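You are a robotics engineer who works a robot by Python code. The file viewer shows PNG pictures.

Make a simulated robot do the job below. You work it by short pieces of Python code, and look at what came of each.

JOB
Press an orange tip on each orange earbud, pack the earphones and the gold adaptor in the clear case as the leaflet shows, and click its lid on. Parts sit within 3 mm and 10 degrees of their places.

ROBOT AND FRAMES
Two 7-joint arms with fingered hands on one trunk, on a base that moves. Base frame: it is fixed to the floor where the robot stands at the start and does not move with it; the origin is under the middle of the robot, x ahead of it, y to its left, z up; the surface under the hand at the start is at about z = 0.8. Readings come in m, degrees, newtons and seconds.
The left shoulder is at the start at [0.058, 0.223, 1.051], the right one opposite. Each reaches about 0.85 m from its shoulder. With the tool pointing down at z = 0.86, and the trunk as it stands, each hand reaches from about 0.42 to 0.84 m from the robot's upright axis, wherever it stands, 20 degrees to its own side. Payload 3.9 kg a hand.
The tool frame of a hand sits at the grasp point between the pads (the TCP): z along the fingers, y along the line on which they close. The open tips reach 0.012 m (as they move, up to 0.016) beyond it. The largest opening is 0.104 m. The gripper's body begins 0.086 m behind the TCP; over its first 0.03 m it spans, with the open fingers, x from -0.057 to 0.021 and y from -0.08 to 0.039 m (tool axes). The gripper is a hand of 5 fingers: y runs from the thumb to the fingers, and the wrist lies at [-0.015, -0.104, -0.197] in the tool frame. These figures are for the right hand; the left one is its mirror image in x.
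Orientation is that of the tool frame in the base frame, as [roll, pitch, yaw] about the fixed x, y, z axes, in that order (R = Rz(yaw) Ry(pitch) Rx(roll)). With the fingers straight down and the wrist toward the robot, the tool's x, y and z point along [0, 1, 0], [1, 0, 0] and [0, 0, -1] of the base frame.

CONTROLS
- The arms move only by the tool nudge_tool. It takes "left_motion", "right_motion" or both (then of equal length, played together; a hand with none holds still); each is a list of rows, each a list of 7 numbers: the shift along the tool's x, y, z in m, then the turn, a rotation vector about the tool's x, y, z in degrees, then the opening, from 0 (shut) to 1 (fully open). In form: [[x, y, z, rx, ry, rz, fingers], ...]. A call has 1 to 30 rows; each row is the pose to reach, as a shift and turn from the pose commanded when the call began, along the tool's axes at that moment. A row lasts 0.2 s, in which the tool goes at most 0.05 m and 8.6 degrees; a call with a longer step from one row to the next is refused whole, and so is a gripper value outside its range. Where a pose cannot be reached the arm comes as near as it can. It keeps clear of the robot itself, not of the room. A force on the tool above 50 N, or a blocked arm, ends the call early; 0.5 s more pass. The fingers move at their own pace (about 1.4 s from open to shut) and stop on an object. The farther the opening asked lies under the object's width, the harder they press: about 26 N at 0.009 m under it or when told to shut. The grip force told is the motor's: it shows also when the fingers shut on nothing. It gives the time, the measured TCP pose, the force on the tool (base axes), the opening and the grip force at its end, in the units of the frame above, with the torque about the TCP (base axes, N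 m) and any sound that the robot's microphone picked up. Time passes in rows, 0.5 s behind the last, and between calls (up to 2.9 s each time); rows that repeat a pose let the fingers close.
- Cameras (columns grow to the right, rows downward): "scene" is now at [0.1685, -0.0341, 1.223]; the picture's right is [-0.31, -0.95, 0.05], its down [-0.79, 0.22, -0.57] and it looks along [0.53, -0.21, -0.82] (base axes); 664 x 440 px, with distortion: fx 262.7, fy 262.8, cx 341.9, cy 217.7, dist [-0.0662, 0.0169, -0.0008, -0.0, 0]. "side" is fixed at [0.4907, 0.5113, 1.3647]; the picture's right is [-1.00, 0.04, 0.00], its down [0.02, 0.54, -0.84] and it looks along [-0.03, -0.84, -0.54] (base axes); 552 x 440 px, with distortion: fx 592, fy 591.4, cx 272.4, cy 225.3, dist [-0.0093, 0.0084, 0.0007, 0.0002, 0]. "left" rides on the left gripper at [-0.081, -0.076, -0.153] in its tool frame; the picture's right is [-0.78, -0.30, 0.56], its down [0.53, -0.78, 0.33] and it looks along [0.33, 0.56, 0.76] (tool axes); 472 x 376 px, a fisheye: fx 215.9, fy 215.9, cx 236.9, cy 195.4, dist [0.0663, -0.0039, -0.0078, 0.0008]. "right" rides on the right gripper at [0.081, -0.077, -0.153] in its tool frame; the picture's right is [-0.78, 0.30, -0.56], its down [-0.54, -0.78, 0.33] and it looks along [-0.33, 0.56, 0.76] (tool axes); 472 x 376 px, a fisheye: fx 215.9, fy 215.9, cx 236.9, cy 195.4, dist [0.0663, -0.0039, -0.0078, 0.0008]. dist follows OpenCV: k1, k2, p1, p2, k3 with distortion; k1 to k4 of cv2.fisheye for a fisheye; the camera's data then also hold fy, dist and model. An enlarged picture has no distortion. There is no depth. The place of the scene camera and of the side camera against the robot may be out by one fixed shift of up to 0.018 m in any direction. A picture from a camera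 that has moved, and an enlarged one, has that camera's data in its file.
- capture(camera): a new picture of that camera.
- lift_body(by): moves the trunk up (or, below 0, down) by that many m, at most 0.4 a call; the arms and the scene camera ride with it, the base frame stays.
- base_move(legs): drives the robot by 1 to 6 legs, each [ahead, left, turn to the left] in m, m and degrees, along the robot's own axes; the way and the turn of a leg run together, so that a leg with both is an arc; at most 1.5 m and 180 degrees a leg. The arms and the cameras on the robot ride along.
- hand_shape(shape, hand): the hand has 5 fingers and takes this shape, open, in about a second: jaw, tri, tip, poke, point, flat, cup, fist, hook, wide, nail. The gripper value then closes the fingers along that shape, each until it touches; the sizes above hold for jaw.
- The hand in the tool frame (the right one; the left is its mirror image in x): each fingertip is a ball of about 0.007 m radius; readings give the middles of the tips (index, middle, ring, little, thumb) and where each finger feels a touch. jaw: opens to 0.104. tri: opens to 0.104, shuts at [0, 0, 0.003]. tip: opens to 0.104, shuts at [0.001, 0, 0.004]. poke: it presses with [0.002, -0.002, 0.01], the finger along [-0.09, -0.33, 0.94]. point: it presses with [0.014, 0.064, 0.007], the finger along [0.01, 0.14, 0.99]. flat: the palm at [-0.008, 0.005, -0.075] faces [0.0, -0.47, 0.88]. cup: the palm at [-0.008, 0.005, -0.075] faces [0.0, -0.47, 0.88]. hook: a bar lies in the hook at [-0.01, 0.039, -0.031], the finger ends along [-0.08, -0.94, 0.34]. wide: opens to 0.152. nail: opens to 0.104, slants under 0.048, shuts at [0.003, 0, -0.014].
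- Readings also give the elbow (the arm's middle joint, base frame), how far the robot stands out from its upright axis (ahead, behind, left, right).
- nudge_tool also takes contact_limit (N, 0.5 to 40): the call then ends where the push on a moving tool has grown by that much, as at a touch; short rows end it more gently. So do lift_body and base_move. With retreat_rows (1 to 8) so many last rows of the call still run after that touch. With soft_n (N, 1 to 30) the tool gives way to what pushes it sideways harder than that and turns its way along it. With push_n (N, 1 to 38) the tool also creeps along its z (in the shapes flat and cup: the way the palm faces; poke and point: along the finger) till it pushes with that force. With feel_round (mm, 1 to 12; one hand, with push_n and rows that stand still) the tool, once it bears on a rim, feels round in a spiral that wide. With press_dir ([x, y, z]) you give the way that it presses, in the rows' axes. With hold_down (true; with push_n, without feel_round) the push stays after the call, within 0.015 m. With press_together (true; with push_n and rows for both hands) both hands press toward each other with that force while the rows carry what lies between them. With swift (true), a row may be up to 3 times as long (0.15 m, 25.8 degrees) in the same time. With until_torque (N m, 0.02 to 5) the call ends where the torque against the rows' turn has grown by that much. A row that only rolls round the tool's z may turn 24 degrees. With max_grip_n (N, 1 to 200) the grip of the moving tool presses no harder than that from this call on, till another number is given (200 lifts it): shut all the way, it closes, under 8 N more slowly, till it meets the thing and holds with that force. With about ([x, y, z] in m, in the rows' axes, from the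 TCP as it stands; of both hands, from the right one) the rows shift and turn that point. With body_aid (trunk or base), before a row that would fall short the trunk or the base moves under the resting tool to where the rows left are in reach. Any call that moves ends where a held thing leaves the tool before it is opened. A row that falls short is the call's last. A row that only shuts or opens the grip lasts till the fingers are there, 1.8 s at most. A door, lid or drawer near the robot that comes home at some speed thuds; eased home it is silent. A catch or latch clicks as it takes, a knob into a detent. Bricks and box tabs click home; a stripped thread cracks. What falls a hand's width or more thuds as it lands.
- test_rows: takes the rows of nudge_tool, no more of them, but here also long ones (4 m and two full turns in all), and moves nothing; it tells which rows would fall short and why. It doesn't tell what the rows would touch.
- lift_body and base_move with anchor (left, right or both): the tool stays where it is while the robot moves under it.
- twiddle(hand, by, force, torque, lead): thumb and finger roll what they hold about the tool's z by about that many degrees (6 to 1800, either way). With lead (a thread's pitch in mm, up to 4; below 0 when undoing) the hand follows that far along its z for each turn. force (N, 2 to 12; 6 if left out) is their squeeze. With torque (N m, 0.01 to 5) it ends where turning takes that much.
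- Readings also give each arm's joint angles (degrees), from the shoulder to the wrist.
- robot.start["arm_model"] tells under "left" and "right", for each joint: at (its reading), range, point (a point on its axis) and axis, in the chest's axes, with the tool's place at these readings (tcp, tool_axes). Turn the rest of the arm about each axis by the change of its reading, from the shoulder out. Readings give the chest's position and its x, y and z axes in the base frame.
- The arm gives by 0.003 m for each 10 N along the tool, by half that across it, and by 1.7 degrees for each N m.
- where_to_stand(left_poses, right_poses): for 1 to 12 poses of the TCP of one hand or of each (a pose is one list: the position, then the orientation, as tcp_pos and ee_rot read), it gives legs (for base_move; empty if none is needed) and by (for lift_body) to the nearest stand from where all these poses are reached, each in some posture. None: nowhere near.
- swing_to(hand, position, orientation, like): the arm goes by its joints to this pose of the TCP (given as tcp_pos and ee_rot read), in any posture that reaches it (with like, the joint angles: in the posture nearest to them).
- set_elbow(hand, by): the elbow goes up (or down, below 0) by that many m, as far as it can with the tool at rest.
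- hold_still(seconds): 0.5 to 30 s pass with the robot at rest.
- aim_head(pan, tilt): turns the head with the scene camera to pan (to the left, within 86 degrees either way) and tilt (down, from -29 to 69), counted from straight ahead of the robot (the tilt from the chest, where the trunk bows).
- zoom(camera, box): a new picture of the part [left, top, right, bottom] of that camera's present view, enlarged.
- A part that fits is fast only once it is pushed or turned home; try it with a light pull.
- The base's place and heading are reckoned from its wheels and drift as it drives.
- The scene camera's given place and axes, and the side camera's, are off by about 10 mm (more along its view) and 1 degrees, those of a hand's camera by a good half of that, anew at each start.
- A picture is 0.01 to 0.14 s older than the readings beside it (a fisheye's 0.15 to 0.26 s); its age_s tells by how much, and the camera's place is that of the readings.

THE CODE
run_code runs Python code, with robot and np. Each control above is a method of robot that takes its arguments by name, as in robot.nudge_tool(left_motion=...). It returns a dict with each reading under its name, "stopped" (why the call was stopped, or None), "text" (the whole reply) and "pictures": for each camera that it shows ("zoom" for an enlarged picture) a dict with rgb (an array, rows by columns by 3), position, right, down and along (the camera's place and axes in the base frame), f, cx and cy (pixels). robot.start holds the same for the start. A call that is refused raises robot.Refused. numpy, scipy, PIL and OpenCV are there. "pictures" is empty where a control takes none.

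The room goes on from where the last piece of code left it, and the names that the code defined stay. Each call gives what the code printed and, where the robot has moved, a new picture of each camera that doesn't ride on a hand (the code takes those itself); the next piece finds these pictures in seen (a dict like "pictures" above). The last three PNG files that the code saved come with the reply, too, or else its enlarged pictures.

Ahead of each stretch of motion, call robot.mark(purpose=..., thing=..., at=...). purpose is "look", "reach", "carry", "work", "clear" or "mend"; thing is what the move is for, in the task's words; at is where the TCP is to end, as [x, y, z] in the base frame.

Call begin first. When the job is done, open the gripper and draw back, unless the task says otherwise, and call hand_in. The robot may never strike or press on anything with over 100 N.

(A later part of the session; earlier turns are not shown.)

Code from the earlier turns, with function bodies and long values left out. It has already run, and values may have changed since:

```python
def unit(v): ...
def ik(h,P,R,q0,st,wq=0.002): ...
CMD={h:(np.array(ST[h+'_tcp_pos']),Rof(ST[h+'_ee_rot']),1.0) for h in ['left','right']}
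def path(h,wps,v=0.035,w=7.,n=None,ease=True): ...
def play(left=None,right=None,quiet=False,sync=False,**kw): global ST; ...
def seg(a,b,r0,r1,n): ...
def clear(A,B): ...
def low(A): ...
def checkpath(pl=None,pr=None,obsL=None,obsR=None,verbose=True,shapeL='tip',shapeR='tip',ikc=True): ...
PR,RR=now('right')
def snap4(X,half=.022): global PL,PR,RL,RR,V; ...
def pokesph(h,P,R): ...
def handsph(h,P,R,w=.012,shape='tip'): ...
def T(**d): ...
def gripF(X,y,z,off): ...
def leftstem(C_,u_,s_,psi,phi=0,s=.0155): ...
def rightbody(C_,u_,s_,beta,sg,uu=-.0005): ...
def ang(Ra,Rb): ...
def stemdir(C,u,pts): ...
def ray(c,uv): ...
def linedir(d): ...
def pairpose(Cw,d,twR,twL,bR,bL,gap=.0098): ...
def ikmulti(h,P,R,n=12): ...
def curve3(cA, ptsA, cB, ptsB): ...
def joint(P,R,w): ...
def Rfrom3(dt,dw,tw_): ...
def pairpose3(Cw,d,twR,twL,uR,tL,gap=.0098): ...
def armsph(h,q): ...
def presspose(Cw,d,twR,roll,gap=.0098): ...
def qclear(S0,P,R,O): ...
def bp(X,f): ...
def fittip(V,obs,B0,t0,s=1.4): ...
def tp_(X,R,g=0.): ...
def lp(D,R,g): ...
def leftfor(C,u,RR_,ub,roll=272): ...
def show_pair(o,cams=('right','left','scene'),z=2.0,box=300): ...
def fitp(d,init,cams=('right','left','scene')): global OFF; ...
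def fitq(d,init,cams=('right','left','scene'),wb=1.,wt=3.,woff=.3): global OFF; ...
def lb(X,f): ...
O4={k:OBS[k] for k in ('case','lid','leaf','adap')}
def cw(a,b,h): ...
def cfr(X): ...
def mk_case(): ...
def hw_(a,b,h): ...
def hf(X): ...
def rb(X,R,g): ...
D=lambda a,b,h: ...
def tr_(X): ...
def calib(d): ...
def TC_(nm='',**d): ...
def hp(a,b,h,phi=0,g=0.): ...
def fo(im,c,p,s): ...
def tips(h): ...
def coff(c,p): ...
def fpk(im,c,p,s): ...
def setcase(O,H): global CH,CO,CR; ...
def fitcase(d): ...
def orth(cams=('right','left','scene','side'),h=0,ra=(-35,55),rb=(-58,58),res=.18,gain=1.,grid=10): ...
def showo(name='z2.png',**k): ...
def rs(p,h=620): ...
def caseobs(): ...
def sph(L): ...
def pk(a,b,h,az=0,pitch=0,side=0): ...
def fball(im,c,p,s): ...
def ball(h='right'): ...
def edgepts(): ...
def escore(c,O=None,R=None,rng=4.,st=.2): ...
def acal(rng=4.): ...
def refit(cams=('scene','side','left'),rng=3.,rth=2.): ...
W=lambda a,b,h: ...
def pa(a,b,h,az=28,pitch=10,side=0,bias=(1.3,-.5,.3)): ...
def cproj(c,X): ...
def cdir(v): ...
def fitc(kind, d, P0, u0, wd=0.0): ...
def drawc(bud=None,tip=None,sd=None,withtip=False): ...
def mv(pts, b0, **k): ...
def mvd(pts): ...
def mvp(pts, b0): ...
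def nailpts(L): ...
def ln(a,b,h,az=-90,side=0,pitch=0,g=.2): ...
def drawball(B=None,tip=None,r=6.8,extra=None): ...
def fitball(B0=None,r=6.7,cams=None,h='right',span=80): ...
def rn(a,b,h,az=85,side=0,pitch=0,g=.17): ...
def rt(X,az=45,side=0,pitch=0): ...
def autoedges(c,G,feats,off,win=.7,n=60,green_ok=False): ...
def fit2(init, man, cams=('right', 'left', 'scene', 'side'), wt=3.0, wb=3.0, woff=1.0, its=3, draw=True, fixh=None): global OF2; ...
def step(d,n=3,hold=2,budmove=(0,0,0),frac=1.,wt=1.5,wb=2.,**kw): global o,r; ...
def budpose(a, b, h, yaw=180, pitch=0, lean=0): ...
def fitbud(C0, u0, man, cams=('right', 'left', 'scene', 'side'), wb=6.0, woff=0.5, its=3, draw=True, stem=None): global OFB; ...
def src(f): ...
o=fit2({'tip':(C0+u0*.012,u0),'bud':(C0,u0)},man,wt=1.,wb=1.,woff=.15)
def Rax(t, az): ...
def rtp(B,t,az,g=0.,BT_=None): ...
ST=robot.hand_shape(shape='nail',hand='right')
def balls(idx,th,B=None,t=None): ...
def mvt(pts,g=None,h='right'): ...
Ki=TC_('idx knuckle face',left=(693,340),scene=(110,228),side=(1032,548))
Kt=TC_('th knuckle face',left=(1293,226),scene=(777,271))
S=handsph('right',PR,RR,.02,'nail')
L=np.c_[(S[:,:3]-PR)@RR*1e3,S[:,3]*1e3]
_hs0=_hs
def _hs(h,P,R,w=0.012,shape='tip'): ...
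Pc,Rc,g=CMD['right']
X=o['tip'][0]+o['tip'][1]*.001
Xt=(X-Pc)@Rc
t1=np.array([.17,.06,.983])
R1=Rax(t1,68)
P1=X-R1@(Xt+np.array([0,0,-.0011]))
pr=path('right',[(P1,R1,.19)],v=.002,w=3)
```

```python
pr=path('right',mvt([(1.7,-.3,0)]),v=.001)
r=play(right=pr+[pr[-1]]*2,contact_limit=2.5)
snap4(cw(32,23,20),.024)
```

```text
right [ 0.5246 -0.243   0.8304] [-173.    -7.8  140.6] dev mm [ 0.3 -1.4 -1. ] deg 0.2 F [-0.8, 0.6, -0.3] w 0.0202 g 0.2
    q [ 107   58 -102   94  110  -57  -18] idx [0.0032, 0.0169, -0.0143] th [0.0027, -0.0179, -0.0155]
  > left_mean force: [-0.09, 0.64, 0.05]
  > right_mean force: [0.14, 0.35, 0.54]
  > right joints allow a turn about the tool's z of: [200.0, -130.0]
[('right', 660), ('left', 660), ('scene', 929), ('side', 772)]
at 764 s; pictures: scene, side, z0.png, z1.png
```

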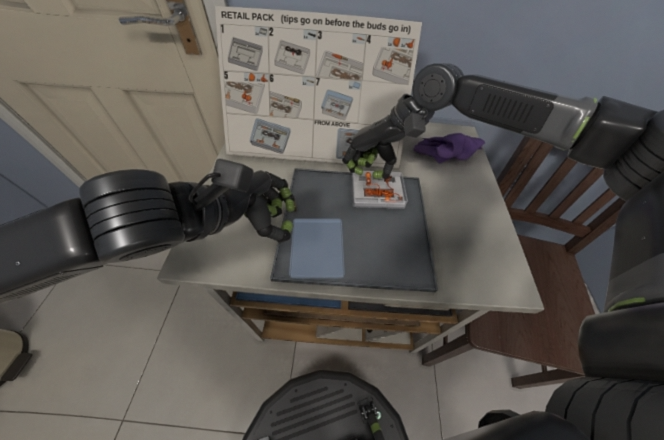

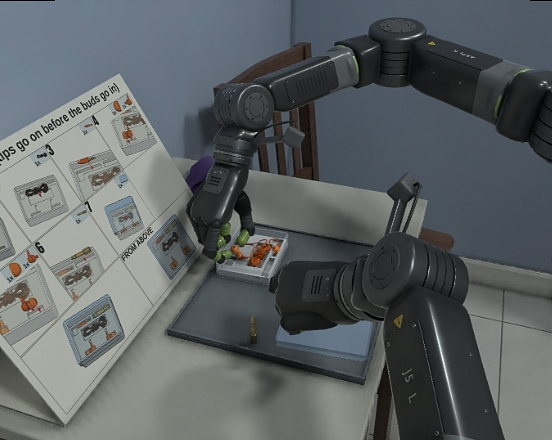

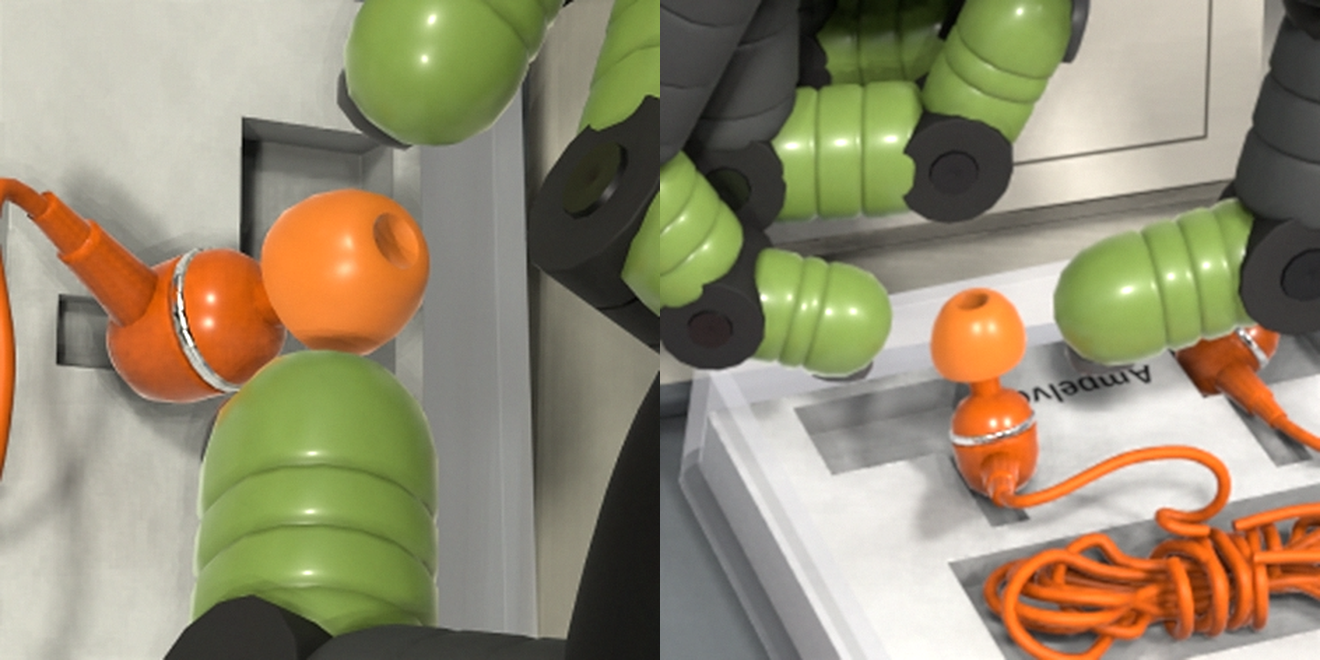

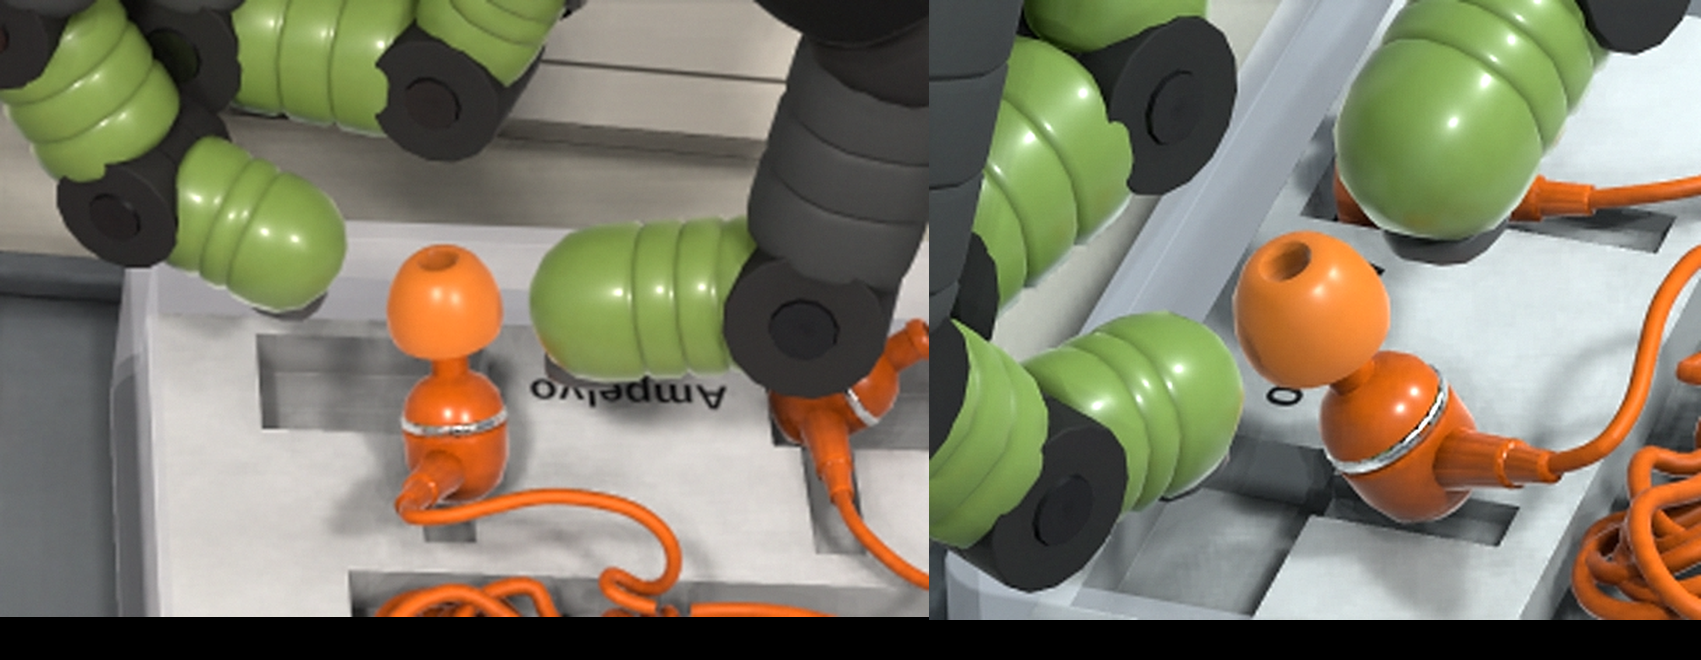

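```python
Fi,Ft=balls(dict(left=(834,318),scene=(282,244),side=(1159,394)),dict(left=(1118,299),scene=(606,300),side=(1439,138)),*o['tip'])
P0,R0c,g0=CMD['right']
r=play(right=[(P0,R0c,.12)]+[(P0,R0c,0.)]*5,max_grip_n=5)
snap4(cw(31,23,17),.022)
```

```text
idx [38.9 41.2 22.2] [ 0.6 -0.1 -0.5 -0.1 -0.2  0.2]
th [26.6  8.1 27.2] [ 0.1 -0.1 -0.2  0.2 -0.1 -0.1]
in tool idx [  1.8  15.1 -14.7] th [  1.4 -20.5 -15.5] span 35.7
tip base from the balls' middle, tool axes [-0.9 -1.2  7.8] hole [-0.5  0.3 -0.8] line in tool [0.009 1.    0.024]
right [ 0.5247 -0.2429  0.8306] [-173.    -7.8  140.6] dev mm [0. 0. 0.] deg 0.0 F [-0.3, -0.4, 0.8] w 0.0 g 1.1
    q [ 107   58 -102   94  110  -57  -18] idx [0.0037, 0.0059, -0.0135] th [0.0028, -0.008, -0.0151]
  > left_mean force: [0.08, -0.18, -0.04]
  > right_mean force: [-0.1, 0.07, 0.38]
  > right joints allow a turn about the tool's z of: [200.0, -130.0]
  > heard: pop
  > stopped in row 3 (right hand): the held thing left the tool; the commanded pose is now the measured one
STOPPED stopped in row 3 (right hand): the held thing left the tool; the commanded pose is now the measured one
[('right', 660), ('left', 660), ('scene', 929), ('side', 772)]
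at 766 s; pictures: scene, side, z0.png, z1.png
```

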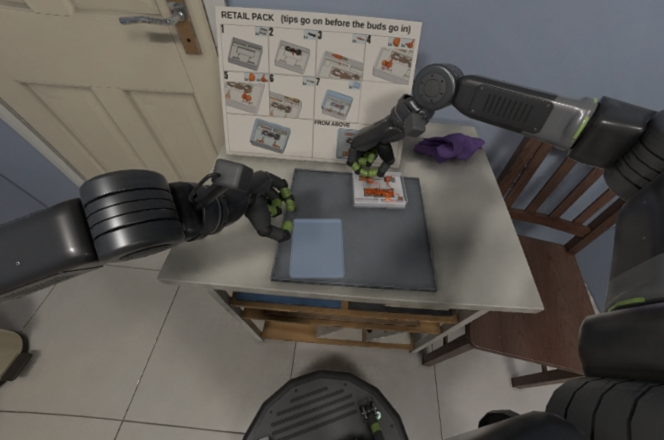

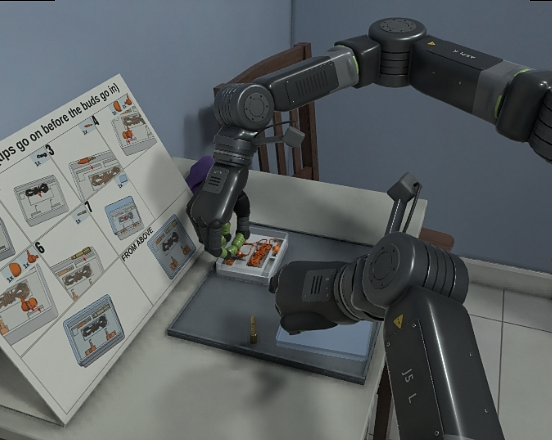

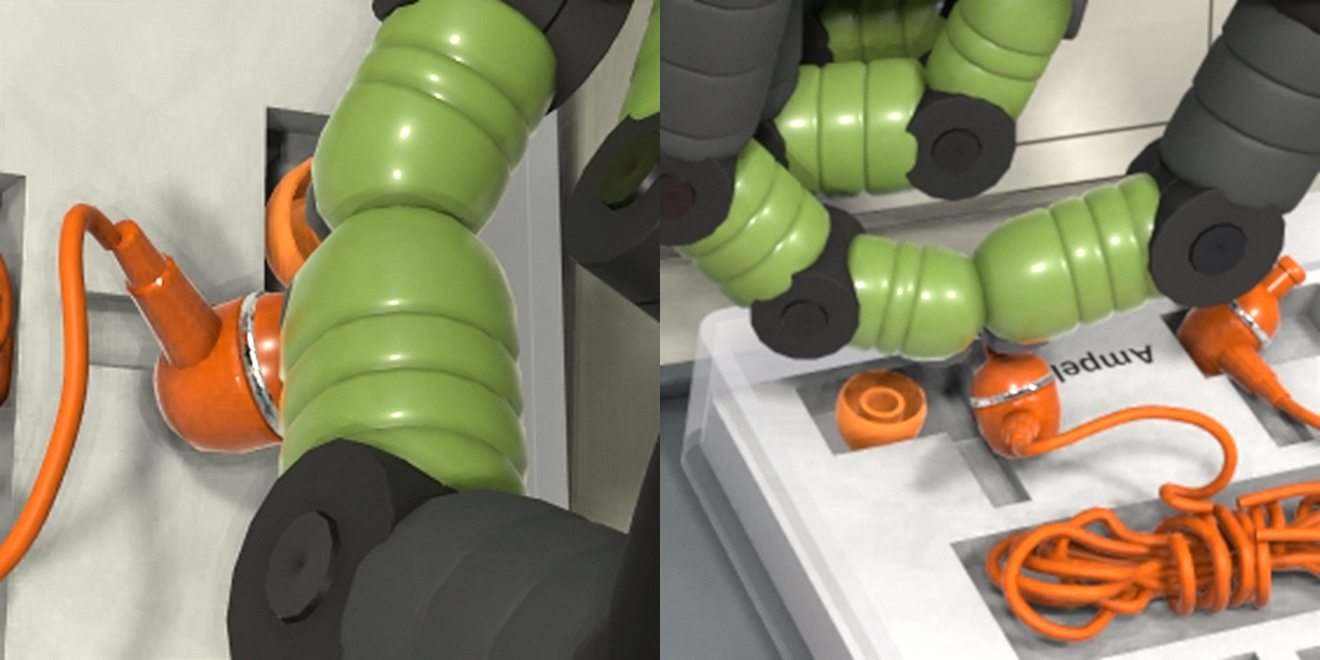

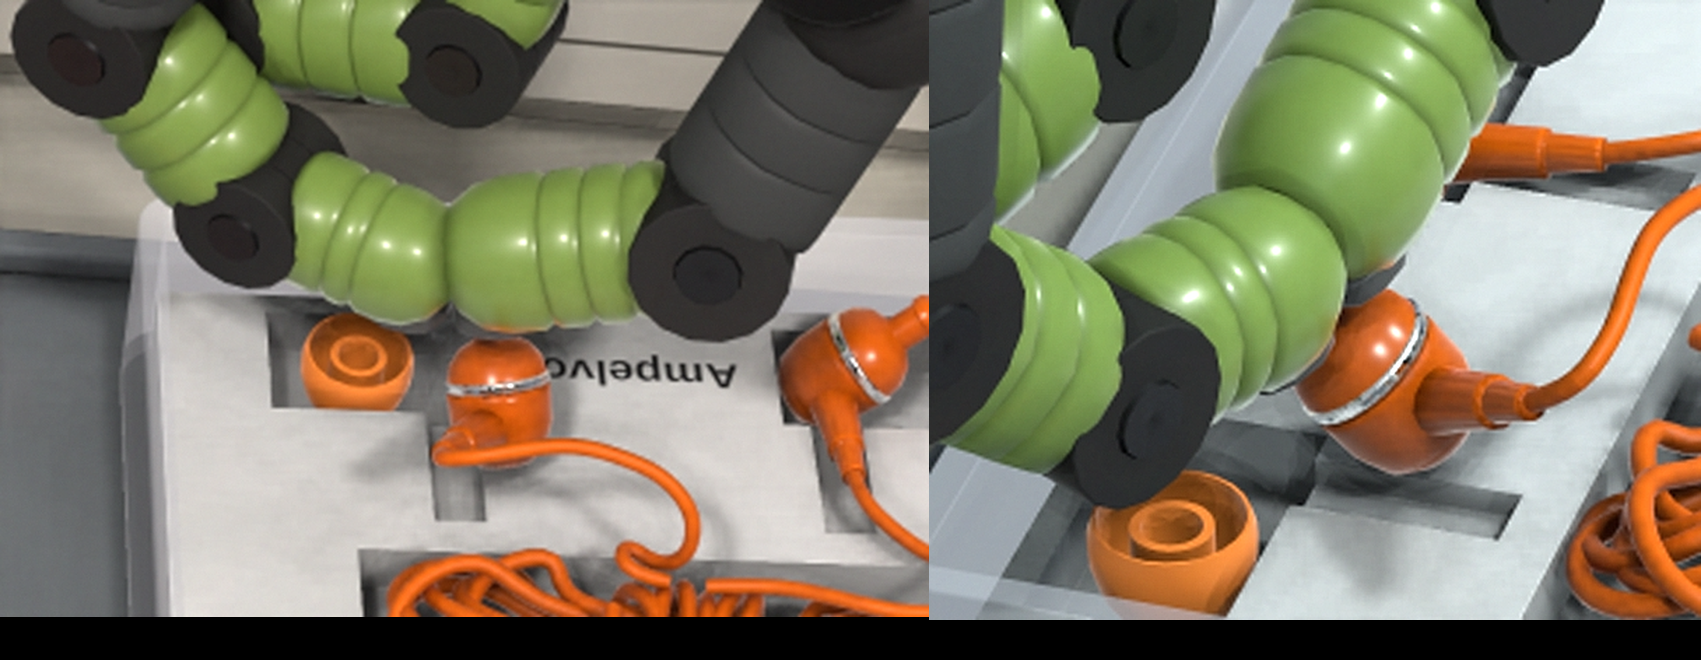

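```python
P,R,g=CMD['right'];e=pk(34,2,48,30,14)
pr=path('right',[(P-R[:,2]*.008,R,0.),(e[0],e[1],0.)],v=.012,w=7)
checkpath(None,pr,None,dict(O4),shapeL='nail',shapeR='nail')
for sh in ('tip','poke'):
    S=handsph('right',e[0],e[1],.02,sh);print({k:round(clear(S,o_)[0],1) for k,o_ in O4.items()},low(S))
for p in [(40,44.5,6,5,18),(40,33,4.4,5,18),(40,11,18.6,5,18),(36,5,7.5,5,18),(-22,-20,17,5,18),(-22,-20,17,5,8)]:
    P1,R1,_=pk(*p);S=handsph('right',P1,R1,.02,'poke');q,e1,e2,m=ik('right',P1,R1,np.array([106,71,-109,130,27,-69,89.]),ST)
    print(p,{k:round(float(clear(S,o_)[0]),1) for k,o_ in O4.items()},'left',round(clear(S,handsph('left',*CMD['left'][:2],.02,'nail'))[0]),'ik',round(e1,1),round(m),q.round().astype(int).tolist())
robot.mark(purpose='mend',thing='loose orange tips',at=e[0].tolist())
r=play(right=pr)
ST=robot.hand_shape(shape='poke',hand='right');CMD['right']=(e[0],e[1],1.)
pr=path('right',[pk(37,0,30,8,18)],v=.012,w=6)
r=play(right=pr+[pr[-1]]*2,max_grip_n=200)
snap4(cw(20,-10,0),.05);refit();snap4(cw(28,15,8),.035)
```

```text
9 rows {'r-case': (13.0, 0), 'r-lid': (116.8, 0), 'r-leaf': (24.4, 0), 'r-adap': (133.1, 0), 'r-low': (36.8, 0), 'r-ikerr': (-0.0, 8), 'r-margin': (19.5, 8), 'r-tab': (162.0, 8), 'hands': (152.9, 8)} {'left': [82, 33, -74, 126, 51, -65, 90], 'right': [78, 73, -68, 124, 51, -56, 47]}
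{'case': np.float64(31.6), 'lid': np.float64(124.9), 'leaf': np.float64(56.8), 'adap': np.float64(181.0)} 47.9
{'case': np.float64(32.3), 'lid': np.float64(130.3), 'leaf': np.float64(57.3), 'adap': np.float64(178.6)} 52.8
(40, 44.5, 6, 5, 18) {'case': -1.3, 'lid': 73.3, 'leaf': 45.4, 'adap': 102.8} left 43 ik 0.0 18 [93, 56, -96, 126, 25, -80, 92]
(40, 33, 4.4, 5, 18) {'case': 1.7, 'lid': 77.5, 'leaf': 44.6, 'adap': 107.2} left 52 ik 0.0 18 [92, 58, -95, 126, 24, -79, 91]
(40, 11, 18.6, 5, 18) {'case': 4.5, 'lid': 97.7, 'leaf': 47.4, 'adap': 130.0} left 78 ik 0.0 16 [94, 63, -94, 128, 27, -77, 88]
(36, 5, 7.5, 5, 18) {'case': 5.7, 'lid': 93.4, 'leaf': 46.4, 'adap': 127.1} left 77 ik 0.0 15 [92, 64, -94, 129, 24, -76, 89]
(-22, -20, 17, 5, 18) {'case': 2.2, 'lid': 93.7, 'leaf': 100.6, 'adap': 175.9} left 104 ik 0.0 2 [92, 72, -95, 142, 23, -81, 91]
(-22, -20, 17, 5, 8) {'case': 2.2, 'lid': 96.8, 'leaf': 93.9, 'adap': 174.9} left 114 ik 0.0 7 [98, 70, -95, 137, 40, -79, 85]
right [ 0.5184 -0.2645  0.8705] [166.   -0.3 102.3] dev mm [-0.8  0.4 -0.5] deg 0.5 F [-0.4, -0.7, 0.2] w 0.0 g 5.3
    q [ 108   74 -102  125   50  -49   55] idx [0.0042, 0.0047, -0.0146] th [0.0019, -0.0077, -0.0152]
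  > right joints allow a turn about the tool's z of: [120.0, -210.0]
right [ 0.5204 -0.2652  0.8527] [161.6  -0.3  80.7] dev mm [-0.4  2.2 -0.3] deg 0.5 F [0.0, 0.3, 0.5] w 0.0 g 0.1
    q [ 104   66 -104  130   29  -72   88] idx [0.0022, 0.0009, 0.0027] th [0.0054, -0.0026, -0.04]
  > left_mean force: [-0.01, -0.06, 0.0]
  > right_mean force: [-0.12, 0.12, -0.14]
  > right joints allow a turn about the tool's z of: [90.0, -240.0]
[('right', 660), ('left', 660), ('scene', 929), ('side', 772)]
case moved [-0.07 -0.    0.08] score 238 CH -17.2
offsets right [-0.2 -0.8] (49) | left [-0.2  0.6] (70) | scene [-1.2  0. ] (71) | side [0. 0.] (84)
[('right', 660), ('left', 660), ('scene', 929), ('side', 772)]
at 772 s; pictures: scene, side, z0.png, z1.png
```

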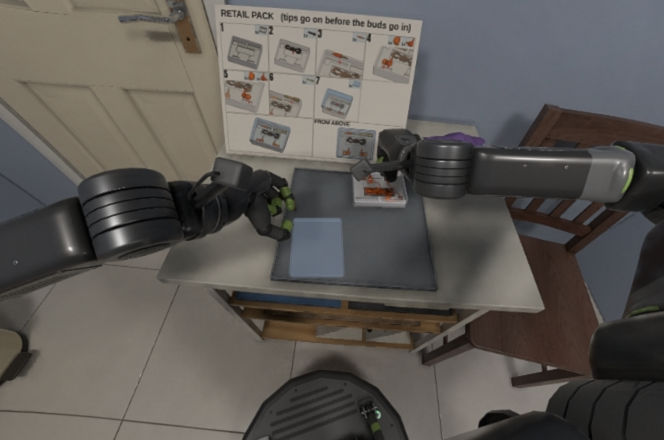

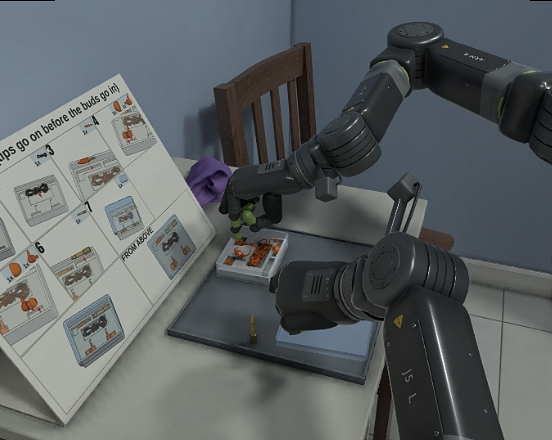

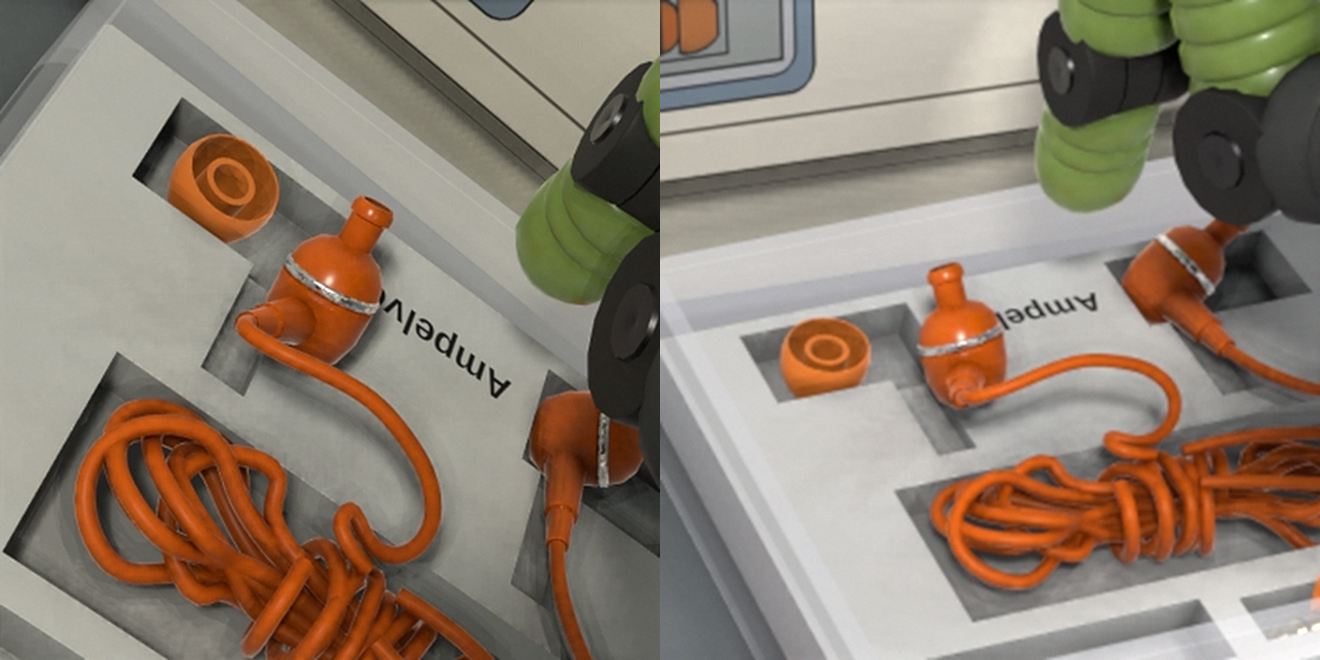

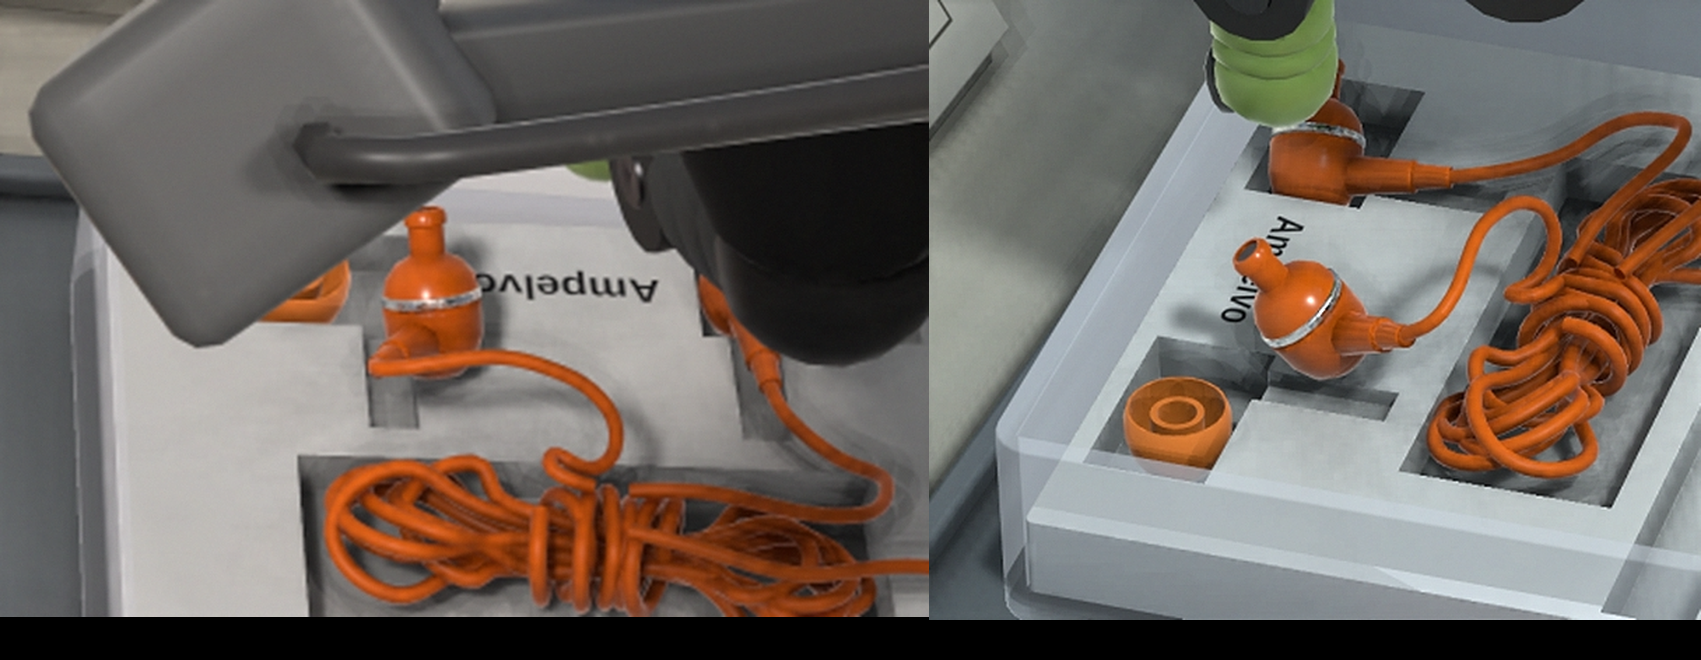

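```python
Tb=TC_('tip bore',right=(230,180),left=(826,347),side=(1177,411))
Nz=TC_('nozR',right=(372,207),left=(946,269),scene=(426,211),side=(1249,254))
Cb=TC_('bodyR',right=(328,295),left=(962,352),scene=(432,310),side=(1312,318))
Se=TC_('stemR',right=(250,322),left=(960,398),scene=(382,360),side=(1402,336))
TC_('cord apex',right=(432,490),left=(1165,380),scene=(612,410),side=(1535,203))
TC_('cord hook',right=(347,510),left=(1112,440),scene=(553,458),side=(1512,292))
b0=fitball((40,0,29),cams=('right','left','side'))
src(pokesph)
```

```text
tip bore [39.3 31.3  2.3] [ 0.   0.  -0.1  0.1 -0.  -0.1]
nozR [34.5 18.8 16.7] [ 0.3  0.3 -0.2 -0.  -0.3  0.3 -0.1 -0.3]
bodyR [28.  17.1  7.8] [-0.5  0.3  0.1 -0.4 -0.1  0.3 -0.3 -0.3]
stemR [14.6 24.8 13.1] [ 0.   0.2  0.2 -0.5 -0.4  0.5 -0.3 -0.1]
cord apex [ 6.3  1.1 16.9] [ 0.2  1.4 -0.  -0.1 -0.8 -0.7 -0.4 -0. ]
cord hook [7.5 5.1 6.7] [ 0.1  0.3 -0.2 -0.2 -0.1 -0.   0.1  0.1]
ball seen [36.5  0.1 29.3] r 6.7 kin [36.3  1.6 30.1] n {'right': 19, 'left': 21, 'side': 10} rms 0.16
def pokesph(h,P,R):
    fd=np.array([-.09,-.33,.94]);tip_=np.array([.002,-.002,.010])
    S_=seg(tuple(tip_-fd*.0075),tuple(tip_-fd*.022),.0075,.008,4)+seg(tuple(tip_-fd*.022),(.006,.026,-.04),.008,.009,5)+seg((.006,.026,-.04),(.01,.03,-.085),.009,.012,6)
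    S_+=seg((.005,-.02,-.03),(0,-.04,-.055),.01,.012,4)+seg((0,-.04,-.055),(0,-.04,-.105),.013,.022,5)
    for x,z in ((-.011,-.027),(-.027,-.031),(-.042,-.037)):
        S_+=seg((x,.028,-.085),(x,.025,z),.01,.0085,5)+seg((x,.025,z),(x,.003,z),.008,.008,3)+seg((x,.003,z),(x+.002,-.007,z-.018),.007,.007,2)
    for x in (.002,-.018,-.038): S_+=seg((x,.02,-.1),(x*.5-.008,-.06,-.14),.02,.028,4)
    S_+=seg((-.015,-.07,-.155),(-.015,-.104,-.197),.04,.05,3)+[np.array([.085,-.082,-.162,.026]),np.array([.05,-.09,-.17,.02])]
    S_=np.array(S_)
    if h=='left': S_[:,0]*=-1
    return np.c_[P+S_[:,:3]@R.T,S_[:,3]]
at 772 s; pictures: none, as the robot has not moved
```

```python
def budsph(C,u,s,tip=False):
    C=np.array(C,float);u=unit(np.array(u,float));s=unit(np.array(s,float))
    L=[(*(C-u*1.2),5.7),(*(C+u*1.5),5.7),(*(C+u*8),2.2),(*(C+u*10.5),2.4)]+[(*(C-u*2+s*k),2.3) for k in (7,10,13,16)]
    if tip: L.append((*(C+u*9.7),6))
    return sph(L)
HANK=sph([(a,b,5,4.5) for a in (-5,0,5) for b in np.arange(-26,27,4)])
BL=budsph((40,-22,1.5),(.15,.05,1),(-1,-.05,.15));CL=sph([(20,-23,2.5,1),(15,-25,2.5,1),(10,-30,3,1),(6,-32,6,1)])
for (a,b) in ((33,8),(31,8),(35,8),(35,10),(30,5),(37,8)):
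    for az in (66,72,78):
        P,R,g=rtp((a,b,0.3),(0,0,1),az);S=handsph('right',P,R,.018,'nail')
        print(a,b,az,'case %.1f budL %.1f cord %.1f hank %.1f'%tuple(clear(S,x)[0] for x in (O4['case'],BL,CL,HANK)),'budR@(20,33) %.1f'%clear(S,budsph((20,33,7),(.2,.1,1),(-1,0,.2)))[0],'@(22,25) %.1f'%clear(S,budsph((22,25,7),(.3,.1,1),(-1,0,.2)))[0])
for t in ((0,0,1),(.15,0,1),(.15,.1,1),(0,.15,1),(.1,.2,1),(-.1,.1,1)):
    t=unit(np.array(t,float));B=np.array([39.5,-22,1.2])+7*t;o_=[]
    for az in (75,82,90,97):
        P,R,g=rtp(B,t,az);S=handsph('right',P,R,.012,'nail');o_.append(round(float(clear(S,O4['case'])[0]),1))
    print(t.round(2),o_)
```

```text
33 8 66 case -4.8 budL 0.7 cord 1.7 hank 4.6 budR@(20,33) 8.1 @(22,25) 4.2
33 8 72 case -1.5 budL 0.4 cord 2.3 hank 7.7 budR@(20,33) 5.9 @(22,25) 2.4
33 8 78 case 2.0 budL 0.7 cord 3.8 hank 11.1 budR@(20,33) 3.5 @(22,25) 0.6
31 8 66 case -2.8 budL 1.1 cord 1.4 hank 3.0 budR@(20,33) 6.3 @(22,25) 2.2
31 8 72 case 0.5 budL 0.4 cord 1.6 hank 6.0 budR@(20,33) 3.9 @(22,25) 0.4
31 8 78 case 3.4 budL 0.5 cord 2.7 hank 9.3 budR@(20,33) 1.5 @(22,25) -1.4
35 8 66 case -6.7 budL 0.7 cord 2.3 hank 6.3 budR@(20,33) 10.0 @(22,25) 6.2
35 8 72 case -3.5 budL 0.8 cord 3.4 hank 9.5 budR@(20,33) 7.8 @(22,25) 4.4
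35 8 78 case 0.0 budL -0.3 cord 5.1 hank 12.9 budR@(20,33) 5.4 @(22,25) 2.6
35 10 66 case -6.7 budL 1.5 cord 2.7 hank 6.4 budR@(20,33) 9.3 @(22,25) 6.2
35 10 72 case -3.5 budL 1.4 cord 3.9 hank 9.5 budR@(20,33) 7.4 @(22,25) 4.5
35 10 78 case 0.0 budL 0.0 cord 5.6 hank 12.9 budR@(20,33) 5.3 @(22,25) 2.8
30 5 66 case -1.9 budL 0.9 cord 0.7 hank 2.4 budR@(20,33) 6.1 @(22,25) 1.6
30 5 72 case 1.5 budL 0.1 cord 0.9 hank 5.6 budR@(20,33) 3.7 @(22,25) -0.2
30 5 78 case 5.0 budL 0.1 cord 2.0 hank 8.6 budR@(20,33) 1.4 @(22,25) -2.1
37 8 66 case -8.1 budL 0.9 cord 3.1 hank 8.0 budR@(20,33) 11.8 @(22,25) 8.2
37 8 72 case -5.5 budL 0.5 cord 4.6 hank 11.3 budR@(20,33) 9.8 @(22,25) 6.4
37 8 78 case -2.0 budL -1.7 cord 6.6 hank 14.8 budR@(20,33) 7.4 @(22,25) 4.6
[0. 0. 1.] [-0.1, 1.7, 1.7, 1.7]
[0.15 0.   0.99] [-2.2, -0.2, 1.2, -0.2]
[0.15 0.1  0.98] [-4.9, -2.3, 1.7, 0.8]
[0.   0.15 0.99] [-4.1, -1.0, 3.2, 3.1]
[0.1  0.2  0.98] [-6.4, -2.7, 1.7, 1.9]
[-0.1   0.1   0.99] [-1.3, 1.3, 5.0, 4.3]
at 772 s; pictures: none, as the robot has not moved
```

```python
pts=[(36,2,16),(35.5,4,8.3),(32,10,7.8),(28,17.5,7.8),(24.5,25,7.8)]
pr=path('right',mv(pts,b0),v=.004,w=5)
checkpath(None,pr,None,dict(O4),shapeL='nail',shapeR='poke')
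robot.mark(purpose='mend',thing='bare right earbud, pushed out of the way of the loose tip',at=pr[-1][0].tolist())
r=play(right=pr+[pr[-1]],contact_limit=2.5)
snap4(cw(22,25,8),.035)
b0=fitball((24.5,25,7.8),cams=('right','left','side'))
```

```text
13 rows {'r-case': (5.7, 4), 'r-lid': (77.4, 12), 'r-leaf': (46.8, 5), 'r-adap': (126.3, 12), 'r-low': (13.4, 7), 'r-ikerr': (-0.0, 12), 'r-margin': (13.8, 12), 'r-tab': (137.0, 7), 'hands': (68.7, 12)} {'left': [83, 32, -73, 127, 52, -65, 90], 'right': [83, 62, -84, 130, 24, -79, 84]}
right [ 0.5171 -0.2383  0.8299] [161.6  -0.3  80.7] dev mm [ 0.4  1.8 -1.6] deg 0.5 F [0.2, 0.2, 1.6] w 0.0 g 0.0
    q [ 102   61 -105  130   24  -75   94] idx [0.0025, -0.001, 0.0028] th [0.0054, -0.0026, -0.04]
  > right joints allow a turn about the tool's z of: [90.0, -60.0]
[('right', 660), ('left', 660), ('scene', 929), ('side', 772)]
ball seen [15.9 32.6 18.3] r 6.7 kin [24.7 26.9  7.7] n {'right': 0, 'left': 7, 'side': 0} rms 0.40
at 776 s; pictures: scene, side, z0.png, z1.png
```

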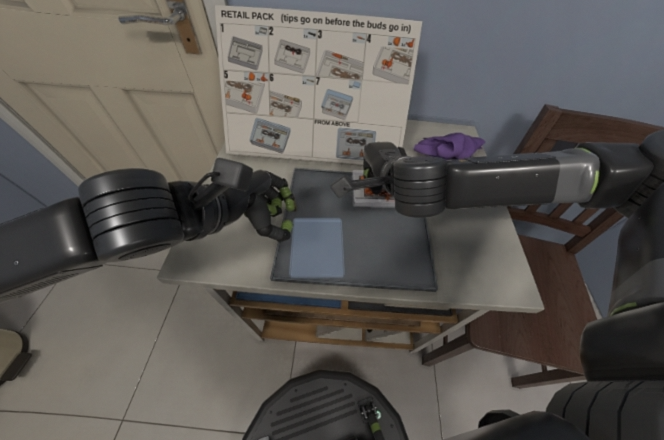

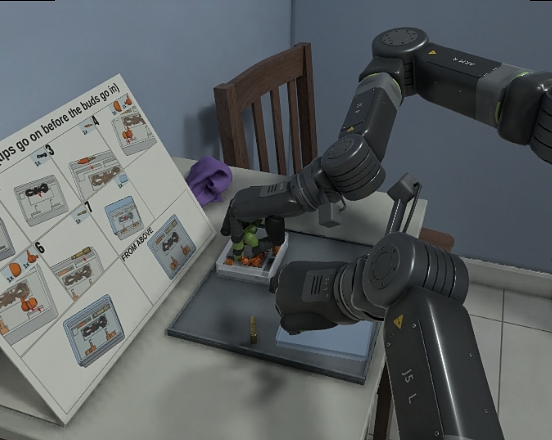

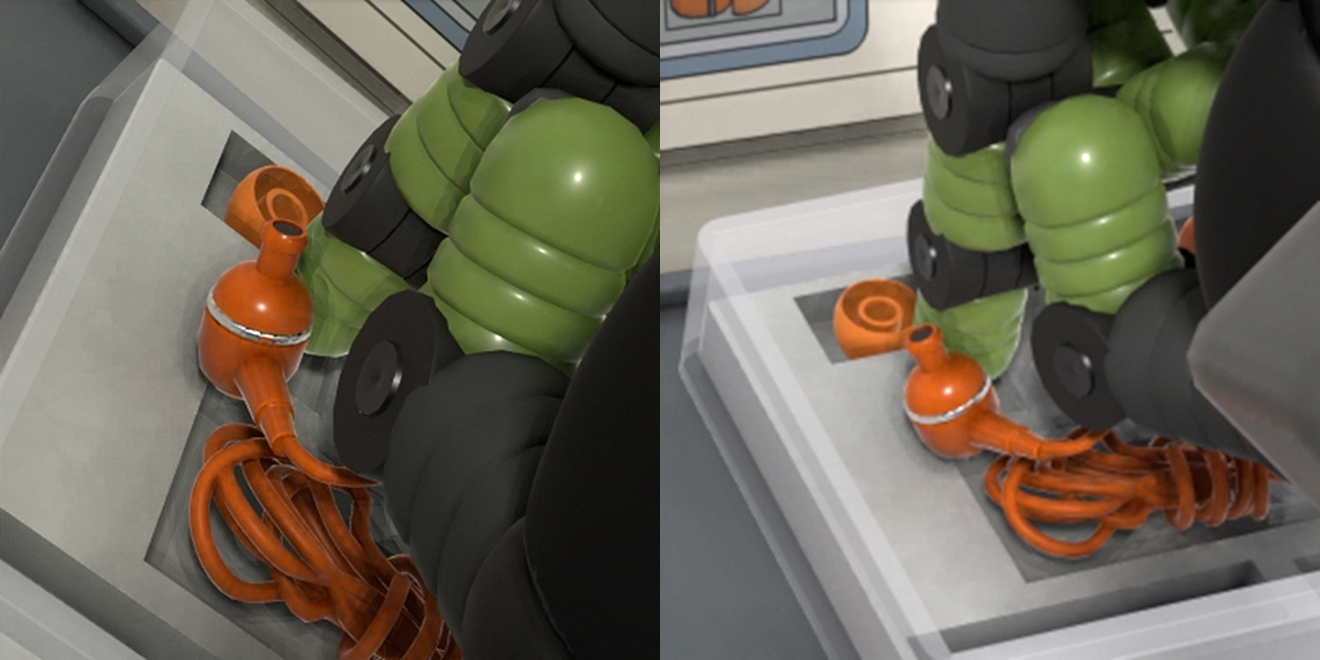

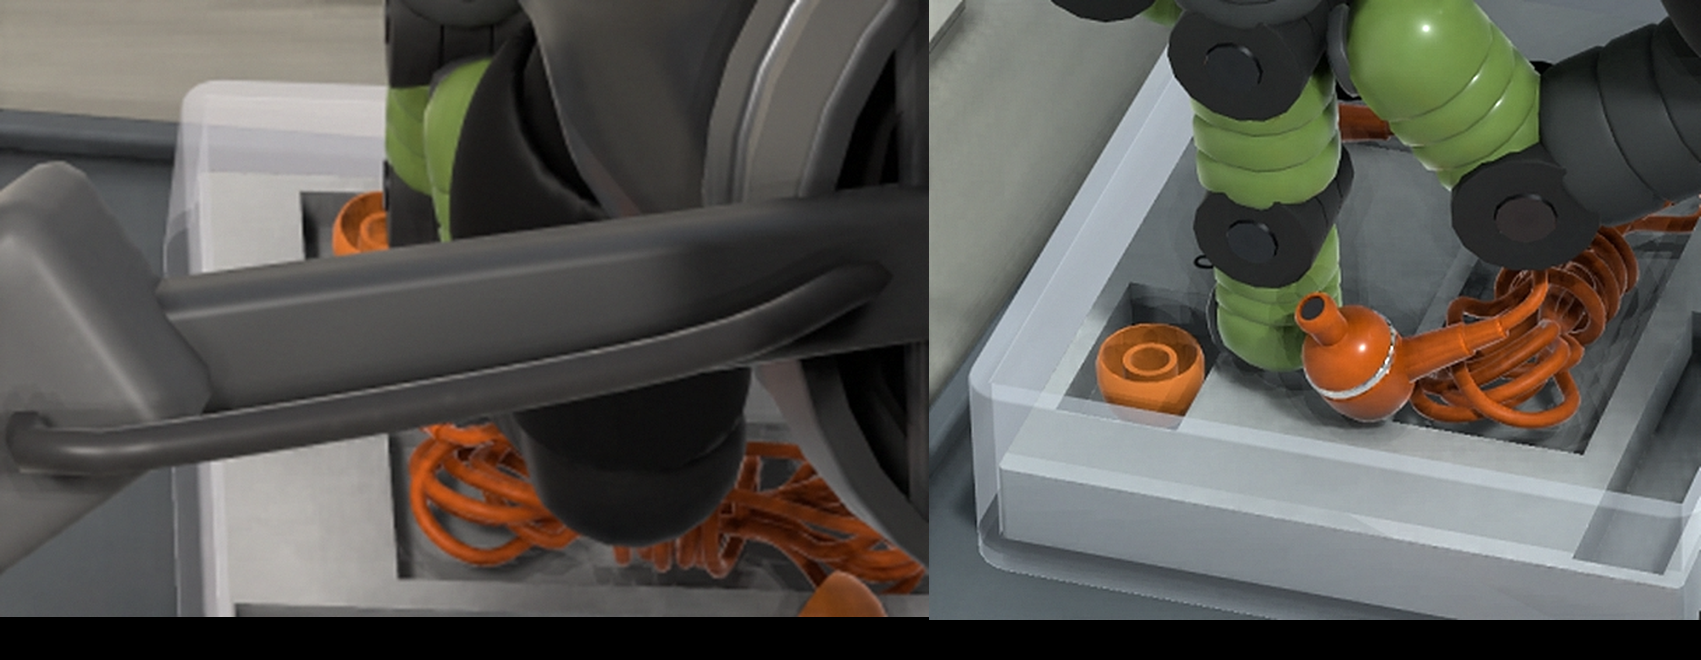

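```python
b0=np.array([25.5,25.8,7.3])
pts=[(28,24,10),(34,27,15),(39,38,16),(39.3,44.3,13)]
pr=path('right',mv(pts,b0),v=.005,w=5)
checkpath(None,pr,None,dict(O4),shapeL='nail',shapeR='poke')
robot.mark(purpose='mend',thing='loose orange tip in the right pocket',at=pr[-1][0].tolist())
r=play(right=pr+[pr[-1]]*2,contact_limit=2.5)
snap4(cw(20,-10,0),.05);refit();snap4(cw(32,32,6),.028)
b0=fitball((39.3,44.3,13),cams=('right','left','side'))
```

```text
8 rows {'r-case': (1.1, 7), 'r-lid': (79.5, 7), 'r-leaf': (49.1, 7), 'r-adap': (115.1, 7), 'r-low': (15.7, 0), 'r-ikerr': (-0.0, 7), 'r-margin': (14.1, 0), 'r-tab': (141.0, 0), 'hands': (54.4, 7)} {'left': [82, 33, -73, 126, 52, -65, 90], 'right': [87, 58, -86, 126, 26, -79, 84]}
right [ 0.5369 -0.226   0.8367] [161.6  -0.2  80.7] dev mm [ 1.5  0.5 -0.5] deg 0.4 F [0.7, -0.5, -0.9] w 0.0 g 0.1
    q [ 102   57 -104  127   27  -76   93] idx [0.0025, -0.001, 0.0028] th [0.0054, -0.0026, -0.04]
  > left_mean force: [0.28, -0.12, 0.27]
  > right_mean force: [0.12, -0.03, -0.14]
  > right joints allow a turn about the tool's z of: [90.0, -60.0]
[('right', 660), ('left', 660), ('scene', 929), ('side', 772)]
case moved [-0.15  0.27  0.41] score 169 CH -16.8
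offsets right [2.6 0. ] (47) | left [0.2 0.8] (56) | scene [-1.2 -0.2] (39) | side [0.2 0. ] (60)
[('right', 660), ('left', 660), ('scene', 929), ('side', 772)]
ball seen [39.9 44.4 14.4] r 6.7 kin [39.9 43.1 14.7] n {'right': 7, 'left': 7, 'side': 7} rms 0.43
at 778 s; pictures: scene, side, z0.png, z1.png
```

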